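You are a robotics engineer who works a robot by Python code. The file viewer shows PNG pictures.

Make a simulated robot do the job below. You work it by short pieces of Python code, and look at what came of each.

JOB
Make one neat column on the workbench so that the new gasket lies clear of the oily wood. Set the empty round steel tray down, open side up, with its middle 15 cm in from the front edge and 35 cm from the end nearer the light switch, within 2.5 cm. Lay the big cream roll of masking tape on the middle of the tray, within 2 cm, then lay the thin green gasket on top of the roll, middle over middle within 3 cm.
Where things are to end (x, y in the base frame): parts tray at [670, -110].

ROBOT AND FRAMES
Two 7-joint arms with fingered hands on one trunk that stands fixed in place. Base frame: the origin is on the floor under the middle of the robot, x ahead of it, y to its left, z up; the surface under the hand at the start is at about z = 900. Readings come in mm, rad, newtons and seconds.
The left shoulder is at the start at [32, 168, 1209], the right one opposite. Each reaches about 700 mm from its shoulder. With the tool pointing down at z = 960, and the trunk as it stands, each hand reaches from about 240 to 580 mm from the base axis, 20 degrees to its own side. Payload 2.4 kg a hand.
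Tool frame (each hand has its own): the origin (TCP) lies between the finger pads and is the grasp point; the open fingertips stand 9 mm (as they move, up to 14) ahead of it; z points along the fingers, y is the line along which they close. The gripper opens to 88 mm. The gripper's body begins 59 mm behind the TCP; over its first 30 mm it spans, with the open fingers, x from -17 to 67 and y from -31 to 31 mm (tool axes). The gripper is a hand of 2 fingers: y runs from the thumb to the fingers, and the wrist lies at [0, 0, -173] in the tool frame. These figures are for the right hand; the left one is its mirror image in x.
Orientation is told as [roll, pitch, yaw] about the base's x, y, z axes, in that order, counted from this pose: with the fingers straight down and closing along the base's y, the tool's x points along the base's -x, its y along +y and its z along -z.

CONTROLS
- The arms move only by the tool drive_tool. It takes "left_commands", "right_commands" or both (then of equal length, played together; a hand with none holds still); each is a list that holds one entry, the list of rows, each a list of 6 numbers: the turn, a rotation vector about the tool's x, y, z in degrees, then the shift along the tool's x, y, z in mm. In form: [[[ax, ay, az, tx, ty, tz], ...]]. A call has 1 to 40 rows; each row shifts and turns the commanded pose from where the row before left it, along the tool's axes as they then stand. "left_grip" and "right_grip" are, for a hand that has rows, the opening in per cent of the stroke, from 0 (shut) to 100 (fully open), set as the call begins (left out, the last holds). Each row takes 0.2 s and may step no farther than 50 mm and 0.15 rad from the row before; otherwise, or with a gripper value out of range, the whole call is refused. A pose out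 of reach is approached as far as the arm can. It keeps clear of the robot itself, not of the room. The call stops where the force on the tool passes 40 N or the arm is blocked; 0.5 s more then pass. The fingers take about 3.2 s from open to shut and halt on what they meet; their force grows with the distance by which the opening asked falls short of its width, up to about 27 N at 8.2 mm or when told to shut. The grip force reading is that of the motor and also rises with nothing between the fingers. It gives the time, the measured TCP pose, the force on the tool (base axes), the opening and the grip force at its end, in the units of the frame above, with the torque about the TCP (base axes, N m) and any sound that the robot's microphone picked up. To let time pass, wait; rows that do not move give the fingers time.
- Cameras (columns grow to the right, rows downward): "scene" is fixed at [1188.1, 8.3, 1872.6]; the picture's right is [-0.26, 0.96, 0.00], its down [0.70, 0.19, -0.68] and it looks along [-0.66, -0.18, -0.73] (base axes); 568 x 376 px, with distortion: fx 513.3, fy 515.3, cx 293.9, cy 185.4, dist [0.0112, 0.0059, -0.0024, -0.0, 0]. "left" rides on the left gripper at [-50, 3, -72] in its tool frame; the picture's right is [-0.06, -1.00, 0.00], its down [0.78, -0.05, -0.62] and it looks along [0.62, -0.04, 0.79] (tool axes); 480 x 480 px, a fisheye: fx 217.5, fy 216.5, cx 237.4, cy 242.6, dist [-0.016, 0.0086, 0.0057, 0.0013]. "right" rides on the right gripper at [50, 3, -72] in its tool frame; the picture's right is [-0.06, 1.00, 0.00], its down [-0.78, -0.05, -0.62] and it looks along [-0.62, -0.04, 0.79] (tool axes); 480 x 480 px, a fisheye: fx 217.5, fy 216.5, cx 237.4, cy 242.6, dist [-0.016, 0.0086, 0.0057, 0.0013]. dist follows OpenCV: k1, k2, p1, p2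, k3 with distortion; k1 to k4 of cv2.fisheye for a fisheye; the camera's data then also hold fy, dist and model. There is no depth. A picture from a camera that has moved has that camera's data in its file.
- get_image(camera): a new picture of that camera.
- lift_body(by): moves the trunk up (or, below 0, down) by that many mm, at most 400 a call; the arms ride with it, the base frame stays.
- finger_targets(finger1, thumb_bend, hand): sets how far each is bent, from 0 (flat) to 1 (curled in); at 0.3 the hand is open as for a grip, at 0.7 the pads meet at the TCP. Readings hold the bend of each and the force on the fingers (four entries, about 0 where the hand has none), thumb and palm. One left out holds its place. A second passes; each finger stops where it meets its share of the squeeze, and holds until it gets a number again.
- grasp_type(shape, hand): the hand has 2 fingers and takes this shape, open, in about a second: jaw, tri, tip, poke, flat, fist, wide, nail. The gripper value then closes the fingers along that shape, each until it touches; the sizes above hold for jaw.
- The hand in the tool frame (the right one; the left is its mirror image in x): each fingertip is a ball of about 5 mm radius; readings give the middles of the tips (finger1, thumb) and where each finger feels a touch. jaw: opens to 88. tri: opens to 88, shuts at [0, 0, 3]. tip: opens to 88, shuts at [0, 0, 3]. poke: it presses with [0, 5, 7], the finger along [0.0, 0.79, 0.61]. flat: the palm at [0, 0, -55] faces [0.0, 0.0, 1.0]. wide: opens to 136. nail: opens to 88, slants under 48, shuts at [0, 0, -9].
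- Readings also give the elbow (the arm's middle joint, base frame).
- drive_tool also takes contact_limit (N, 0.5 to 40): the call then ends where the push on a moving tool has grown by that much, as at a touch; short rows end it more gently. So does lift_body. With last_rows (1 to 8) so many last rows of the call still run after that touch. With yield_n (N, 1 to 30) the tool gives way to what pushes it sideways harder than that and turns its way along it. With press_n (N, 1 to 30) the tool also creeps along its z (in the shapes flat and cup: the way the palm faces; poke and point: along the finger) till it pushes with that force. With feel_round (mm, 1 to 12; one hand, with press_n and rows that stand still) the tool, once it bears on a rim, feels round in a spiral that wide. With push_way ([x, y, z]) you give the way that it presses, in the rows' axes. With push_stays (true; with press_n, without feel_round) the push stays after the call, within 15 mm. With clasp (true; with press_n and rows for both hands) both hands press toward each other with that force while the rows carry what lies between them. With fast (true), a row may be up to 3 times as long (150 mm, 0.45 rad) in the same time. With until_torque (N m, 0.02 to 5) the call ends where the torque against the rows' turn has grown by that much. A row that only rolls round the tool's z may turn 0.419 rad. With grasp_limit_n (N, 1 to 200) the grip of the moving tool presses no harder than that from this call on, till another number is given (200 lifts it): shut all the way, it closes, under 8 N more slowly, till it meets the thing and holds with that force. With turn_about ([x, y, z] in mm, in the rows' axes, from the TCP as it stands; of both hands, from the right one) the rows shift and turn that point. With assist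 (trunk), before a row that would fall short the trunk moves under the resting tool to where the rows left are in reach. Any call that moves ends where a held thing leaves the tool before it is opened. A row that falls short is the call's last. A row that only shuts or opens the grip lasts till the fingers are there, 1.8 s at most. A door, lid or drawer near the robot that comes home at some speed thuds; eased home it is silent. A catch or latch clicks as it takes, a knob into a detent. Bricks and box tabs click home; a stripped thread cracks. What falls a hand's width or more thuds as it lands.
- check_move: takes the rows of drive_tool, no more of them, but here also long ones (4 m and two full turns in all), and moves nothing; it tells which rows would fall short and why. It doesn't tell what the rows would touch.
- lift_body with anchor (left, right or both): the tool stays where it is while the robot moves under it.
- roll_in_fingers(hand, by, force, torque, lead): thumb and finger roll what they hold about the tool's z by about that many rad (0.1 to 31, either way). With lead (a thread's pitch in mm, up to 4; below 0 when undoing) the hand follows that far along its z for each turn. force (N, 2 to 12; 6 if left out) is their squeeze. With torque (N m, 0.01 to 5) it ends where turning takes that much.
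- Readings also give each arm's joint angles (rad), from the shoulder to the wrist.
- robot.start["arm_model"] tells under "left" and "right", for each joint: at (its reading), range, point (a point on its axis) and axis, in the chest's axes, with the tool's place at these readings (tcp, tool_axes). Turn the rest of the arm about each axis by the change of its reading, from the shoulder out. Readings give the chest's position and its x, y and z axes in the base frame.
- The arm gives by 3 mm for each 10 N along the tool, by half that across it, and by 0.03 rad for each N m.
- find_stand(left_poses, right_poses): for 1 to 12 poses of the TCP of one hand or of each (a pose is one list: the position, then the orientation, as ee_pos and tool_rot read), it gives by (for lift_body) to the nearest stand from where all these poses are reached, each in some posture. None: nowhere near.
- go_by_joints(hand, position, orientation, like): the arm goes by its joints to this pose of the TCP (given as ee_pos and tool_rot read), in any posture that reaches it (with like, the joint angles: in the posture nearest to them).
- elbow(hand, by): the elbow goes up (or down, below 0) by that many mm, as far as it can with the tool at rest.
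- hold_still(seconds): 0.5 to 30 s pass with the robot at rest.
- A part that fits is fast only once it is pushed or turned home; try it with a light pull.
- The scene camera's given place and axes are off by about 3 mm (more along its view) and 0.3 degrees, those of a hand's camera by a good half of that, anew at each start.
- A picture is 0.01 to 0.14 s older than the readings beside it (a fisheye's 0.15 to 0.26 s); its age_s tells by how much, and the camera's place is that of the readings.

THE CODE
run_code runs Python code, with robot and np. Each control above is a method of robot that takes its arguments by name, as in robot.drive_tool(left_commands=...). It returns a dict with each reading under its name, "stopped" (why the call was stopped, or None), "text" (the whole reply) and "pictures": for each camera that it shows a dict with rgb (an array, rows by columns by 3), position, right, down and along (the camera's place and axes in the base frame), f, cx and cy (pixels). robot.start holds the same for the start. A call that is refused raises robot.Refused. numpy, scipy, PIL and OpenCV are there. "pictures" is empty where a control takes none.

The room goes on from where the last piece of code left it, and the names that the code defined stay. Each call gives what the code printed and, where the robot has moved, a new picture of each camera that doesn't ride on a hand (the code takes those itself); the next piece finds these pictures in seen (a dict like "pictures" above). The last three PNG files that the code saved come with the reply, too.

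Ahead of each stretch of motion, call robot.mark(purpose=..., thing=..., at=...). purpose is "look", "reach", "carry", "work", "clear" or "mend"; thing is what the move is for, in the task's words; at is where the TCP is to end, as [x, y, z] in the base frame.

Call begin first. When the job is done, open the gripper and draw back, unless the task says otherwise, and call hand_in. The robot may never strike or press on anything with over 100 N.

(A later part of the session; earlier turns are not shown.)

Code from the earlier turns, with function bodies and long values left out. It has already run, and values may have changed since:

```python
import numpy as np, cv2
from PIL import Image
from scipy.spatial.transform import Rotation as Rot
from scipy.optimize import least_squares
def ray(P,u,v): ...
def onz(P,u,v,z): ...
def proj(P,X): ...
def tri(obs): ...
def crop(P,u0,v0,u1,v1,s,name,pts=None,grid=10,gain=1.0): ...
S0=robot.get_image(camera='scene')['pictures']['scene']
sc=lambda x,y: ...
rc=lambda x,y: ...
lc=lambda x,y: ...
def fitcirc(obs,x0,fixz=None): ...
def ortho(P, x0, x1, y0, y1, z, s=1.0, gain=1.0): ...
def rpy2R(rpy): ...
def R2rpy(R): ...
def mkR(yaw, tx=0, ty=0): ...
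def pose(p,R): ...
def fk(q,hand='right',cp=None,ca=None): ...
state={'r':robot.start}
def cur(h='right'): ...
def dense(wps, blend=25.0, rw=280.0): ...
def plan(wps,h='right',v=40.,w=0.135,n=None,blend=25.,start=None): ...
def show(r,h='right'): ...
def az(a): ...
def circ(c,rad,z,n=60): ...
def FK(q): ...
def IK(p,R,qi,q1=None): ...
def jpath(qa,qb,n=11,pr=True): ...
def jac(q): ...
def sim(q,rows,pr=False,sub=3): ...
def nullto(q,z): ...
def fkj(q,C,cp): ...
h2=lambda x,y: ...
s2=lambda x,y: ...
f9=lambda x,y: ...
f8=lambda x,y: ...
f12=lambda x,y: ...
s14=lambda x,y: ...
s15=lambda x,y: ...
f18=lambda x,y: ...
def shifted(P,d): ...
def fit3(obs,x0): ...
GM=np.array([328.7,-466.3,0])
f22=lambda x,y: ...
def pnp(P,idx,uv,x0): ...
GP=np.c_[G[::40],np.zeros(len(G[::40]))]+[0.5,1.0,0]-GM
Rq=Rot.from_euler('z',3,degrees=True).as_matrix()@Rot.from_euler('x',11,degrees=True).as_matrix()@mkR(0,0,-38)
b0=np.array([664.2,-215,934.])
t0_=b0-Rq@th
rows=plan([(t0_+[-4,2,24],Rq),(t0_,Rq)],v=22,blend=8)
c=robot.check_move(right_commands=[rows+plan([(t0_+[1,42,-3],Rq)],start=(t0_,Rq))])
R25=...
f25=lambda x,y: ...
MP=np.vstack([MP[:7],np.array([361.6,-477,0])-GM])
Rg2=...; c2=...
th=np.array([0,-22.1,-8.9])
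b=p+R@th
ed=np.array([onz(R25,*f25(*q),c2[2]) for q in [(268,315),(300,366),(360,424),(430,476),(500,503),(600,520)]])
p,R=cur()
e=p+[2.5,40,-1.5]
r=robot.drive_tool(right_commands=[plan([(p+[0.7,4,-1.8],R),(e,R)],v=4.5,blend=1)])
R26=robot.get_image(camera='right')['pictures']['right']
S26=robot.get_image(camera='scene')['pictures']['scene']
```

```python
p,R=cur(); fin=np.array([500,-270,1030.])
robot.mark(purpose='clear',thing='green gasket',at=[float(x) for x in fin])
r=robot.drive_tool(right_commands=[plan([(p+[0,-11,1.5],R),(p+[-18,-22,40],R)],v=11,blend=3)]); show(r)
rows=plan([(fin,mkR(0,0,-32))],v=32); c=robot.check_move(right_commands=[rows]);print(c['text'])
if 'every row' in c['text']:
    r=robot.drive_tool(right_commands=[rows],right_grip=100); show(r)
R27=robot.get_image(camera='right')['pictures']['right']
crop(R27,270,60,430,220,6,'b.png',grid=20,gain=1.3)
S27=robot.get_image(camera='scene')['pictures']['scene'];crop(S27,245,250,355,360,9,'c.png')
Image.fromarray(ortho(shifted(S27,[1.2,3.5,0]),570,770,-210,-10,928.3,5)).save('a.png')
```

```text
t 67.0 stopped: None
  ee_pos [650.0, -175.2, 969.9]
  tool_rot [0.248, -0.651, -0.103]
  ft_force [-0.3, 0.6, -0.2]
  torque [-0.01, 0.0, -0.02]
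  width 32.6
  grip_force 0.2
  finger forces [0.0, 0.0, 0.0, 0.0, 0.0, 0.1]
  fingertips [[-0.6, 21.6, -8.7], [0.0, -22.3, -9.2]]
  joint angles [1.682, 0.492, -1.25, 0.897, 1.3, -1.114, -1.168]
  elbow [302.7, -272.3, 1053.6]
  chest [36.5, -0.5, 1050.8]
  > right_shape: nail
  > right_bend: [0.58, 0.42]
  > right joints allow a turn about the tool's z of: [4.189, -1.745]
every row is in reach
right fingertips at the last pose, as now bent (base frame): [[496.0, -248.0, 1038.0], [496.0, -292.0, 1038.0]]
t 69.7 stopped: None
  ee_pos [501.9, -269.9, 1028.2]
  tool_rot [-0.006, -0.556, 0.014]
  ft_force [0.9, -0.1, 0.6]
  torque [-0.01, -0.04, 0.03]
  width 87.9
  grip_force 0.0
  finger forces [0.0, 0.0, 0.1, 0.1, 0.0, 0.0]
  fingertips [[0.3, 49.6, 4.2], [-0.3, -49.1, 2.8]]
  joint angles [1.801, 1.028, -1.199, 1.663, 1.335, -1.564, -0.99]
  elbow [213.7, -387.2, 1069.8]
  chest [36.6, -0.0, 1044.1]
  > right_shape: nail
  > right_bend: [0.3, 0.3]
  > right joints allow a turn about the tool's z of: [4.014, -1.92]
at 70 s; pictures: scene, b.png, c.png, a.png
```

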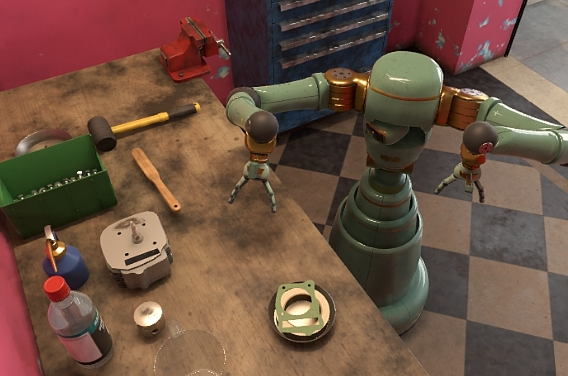

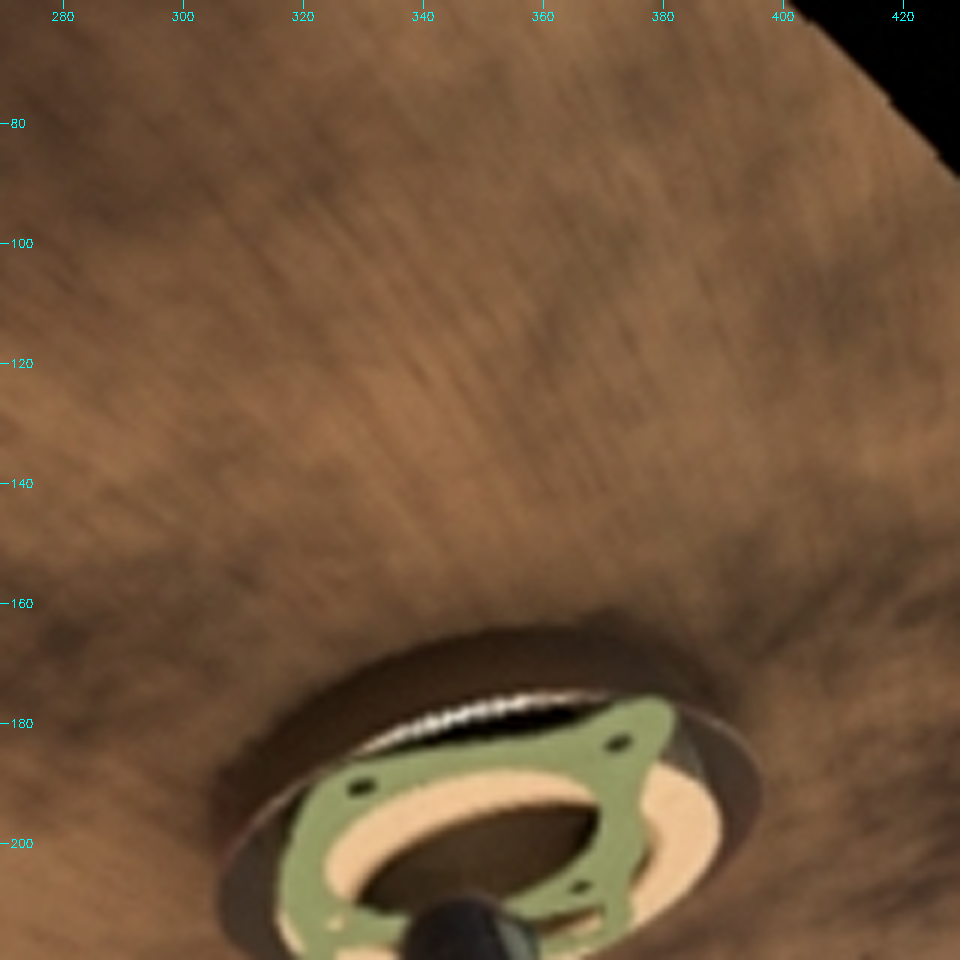

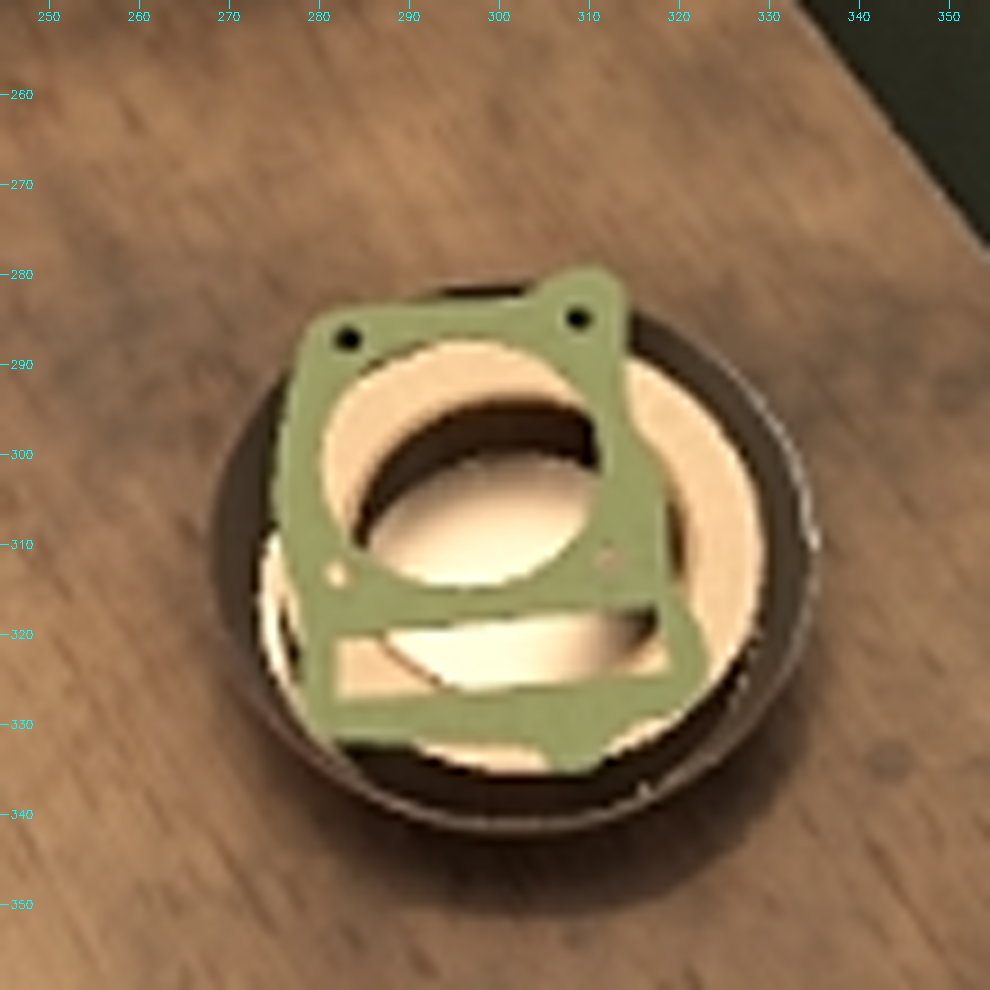

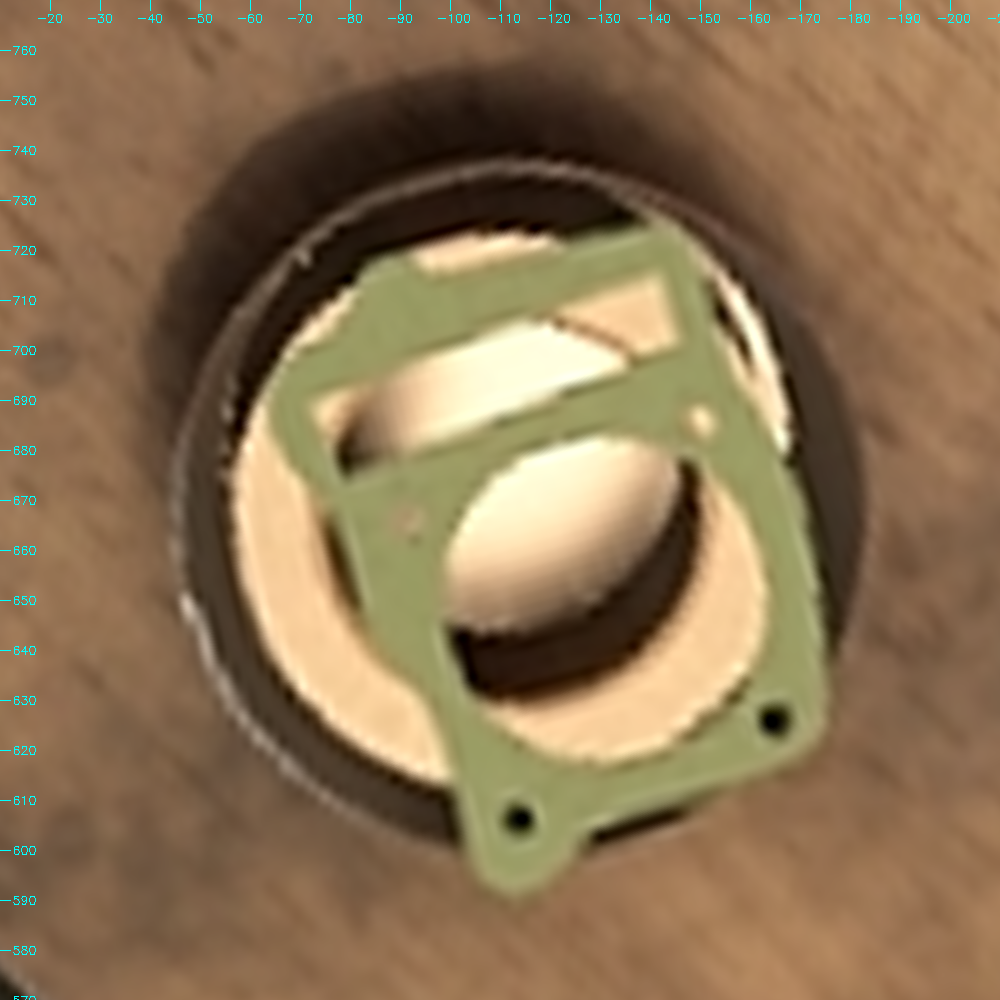

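```python
SS=shifted(S27,[1.2,3.5,0])
uvs=[s15(*p) for p in [(578,318),(347,339),(608,558),(662,607),(671,671),(336,698),(335,640),(337,574)]]
s=least_squares(lambda x:(proj(SS,Rot.from_rotvec([0,0,x[2]]).apply(MP)+[x[0],x[1],928.5])-np.array(uvs)).ravel(),[665,-120,-0.6])
tr=fitcirc([(SS,[s15(*p) for p in [(209,560),(240,440),(660,318),(770,410),(821,555),(790,680),(690,785),(520,833),(370,802),(250,700)]])],[666,-113,70],923)[0]
ro=fitcirc([(SS,[s15(*p) for p in [(640,357),(710,415),(756,490),(765,560),(735,655),(660,735),(520,773),(430,757),(277,560)]])],[666,-113,56],927.8)[0]
print('tray',tr,'off',np.hypot(tr[0]-670,tr[1]+110).round(1));print('roll',ro,'off',np.linalg.norm(ro[:2]-tr[:2]).round(1));print('gasket',s.x[:2].round(1),'off',np.linalg.norm(s.x[:2]-ro[:2]).round(1))
Image.fromarray(np.hstack([S0['rgb'][:,:280],S27['rgb'][:,:280]])).resize((1400,940),Image.LANCZOS).save('a.png')
```

```text
tray [ 665.6 -114.    70.2] off 5.9
roll [ 666.9 -112.4   56.2] off 2.1
gasket [ 664.7 -121.7] off 9.6
at 70 s; pictures: a.png
```

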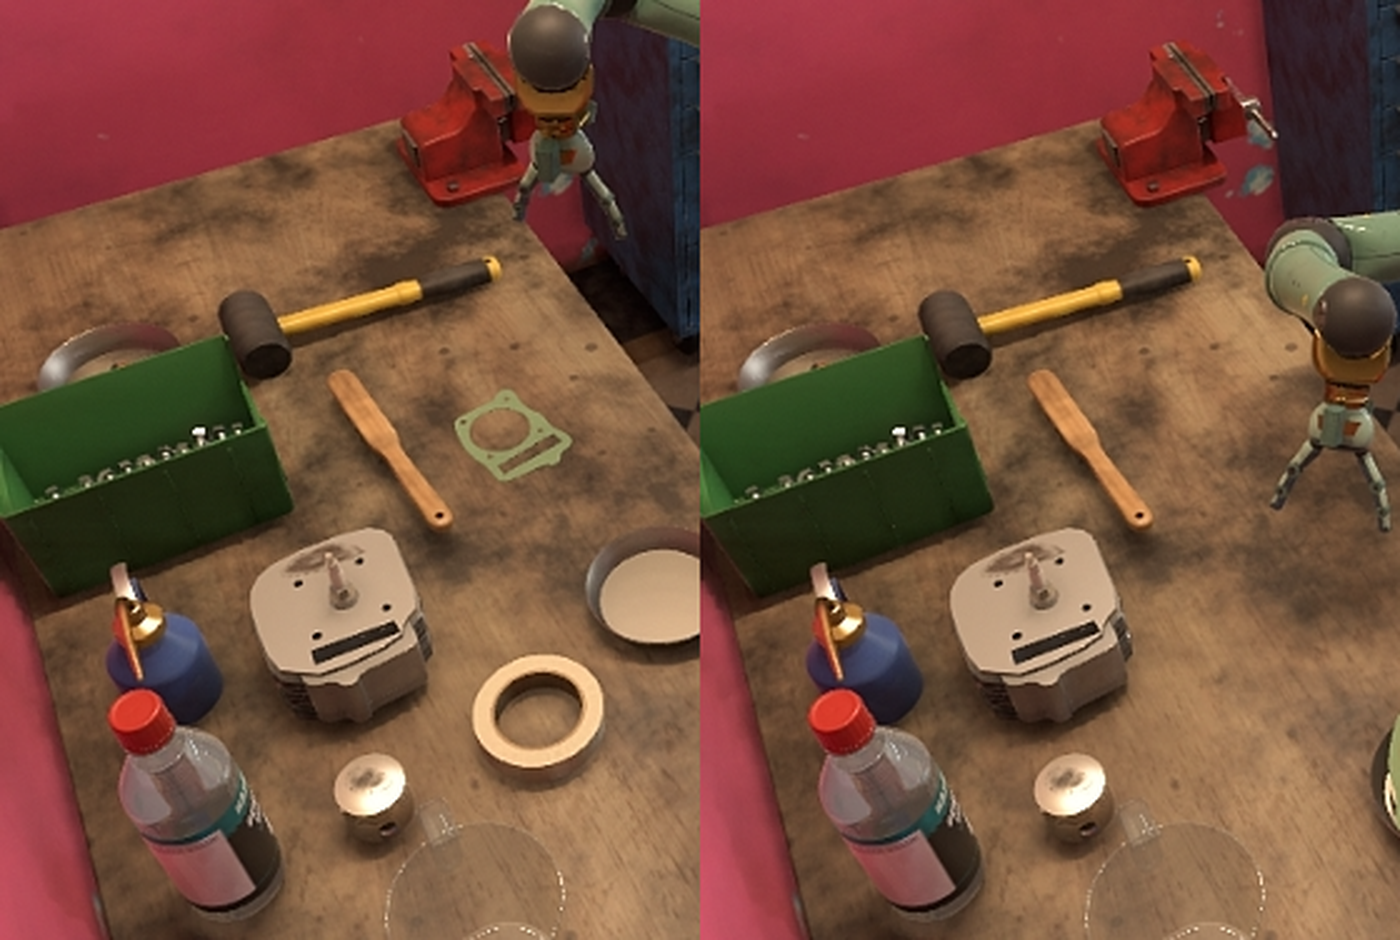

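Request:
hand_in()

```text
Handed in.
```

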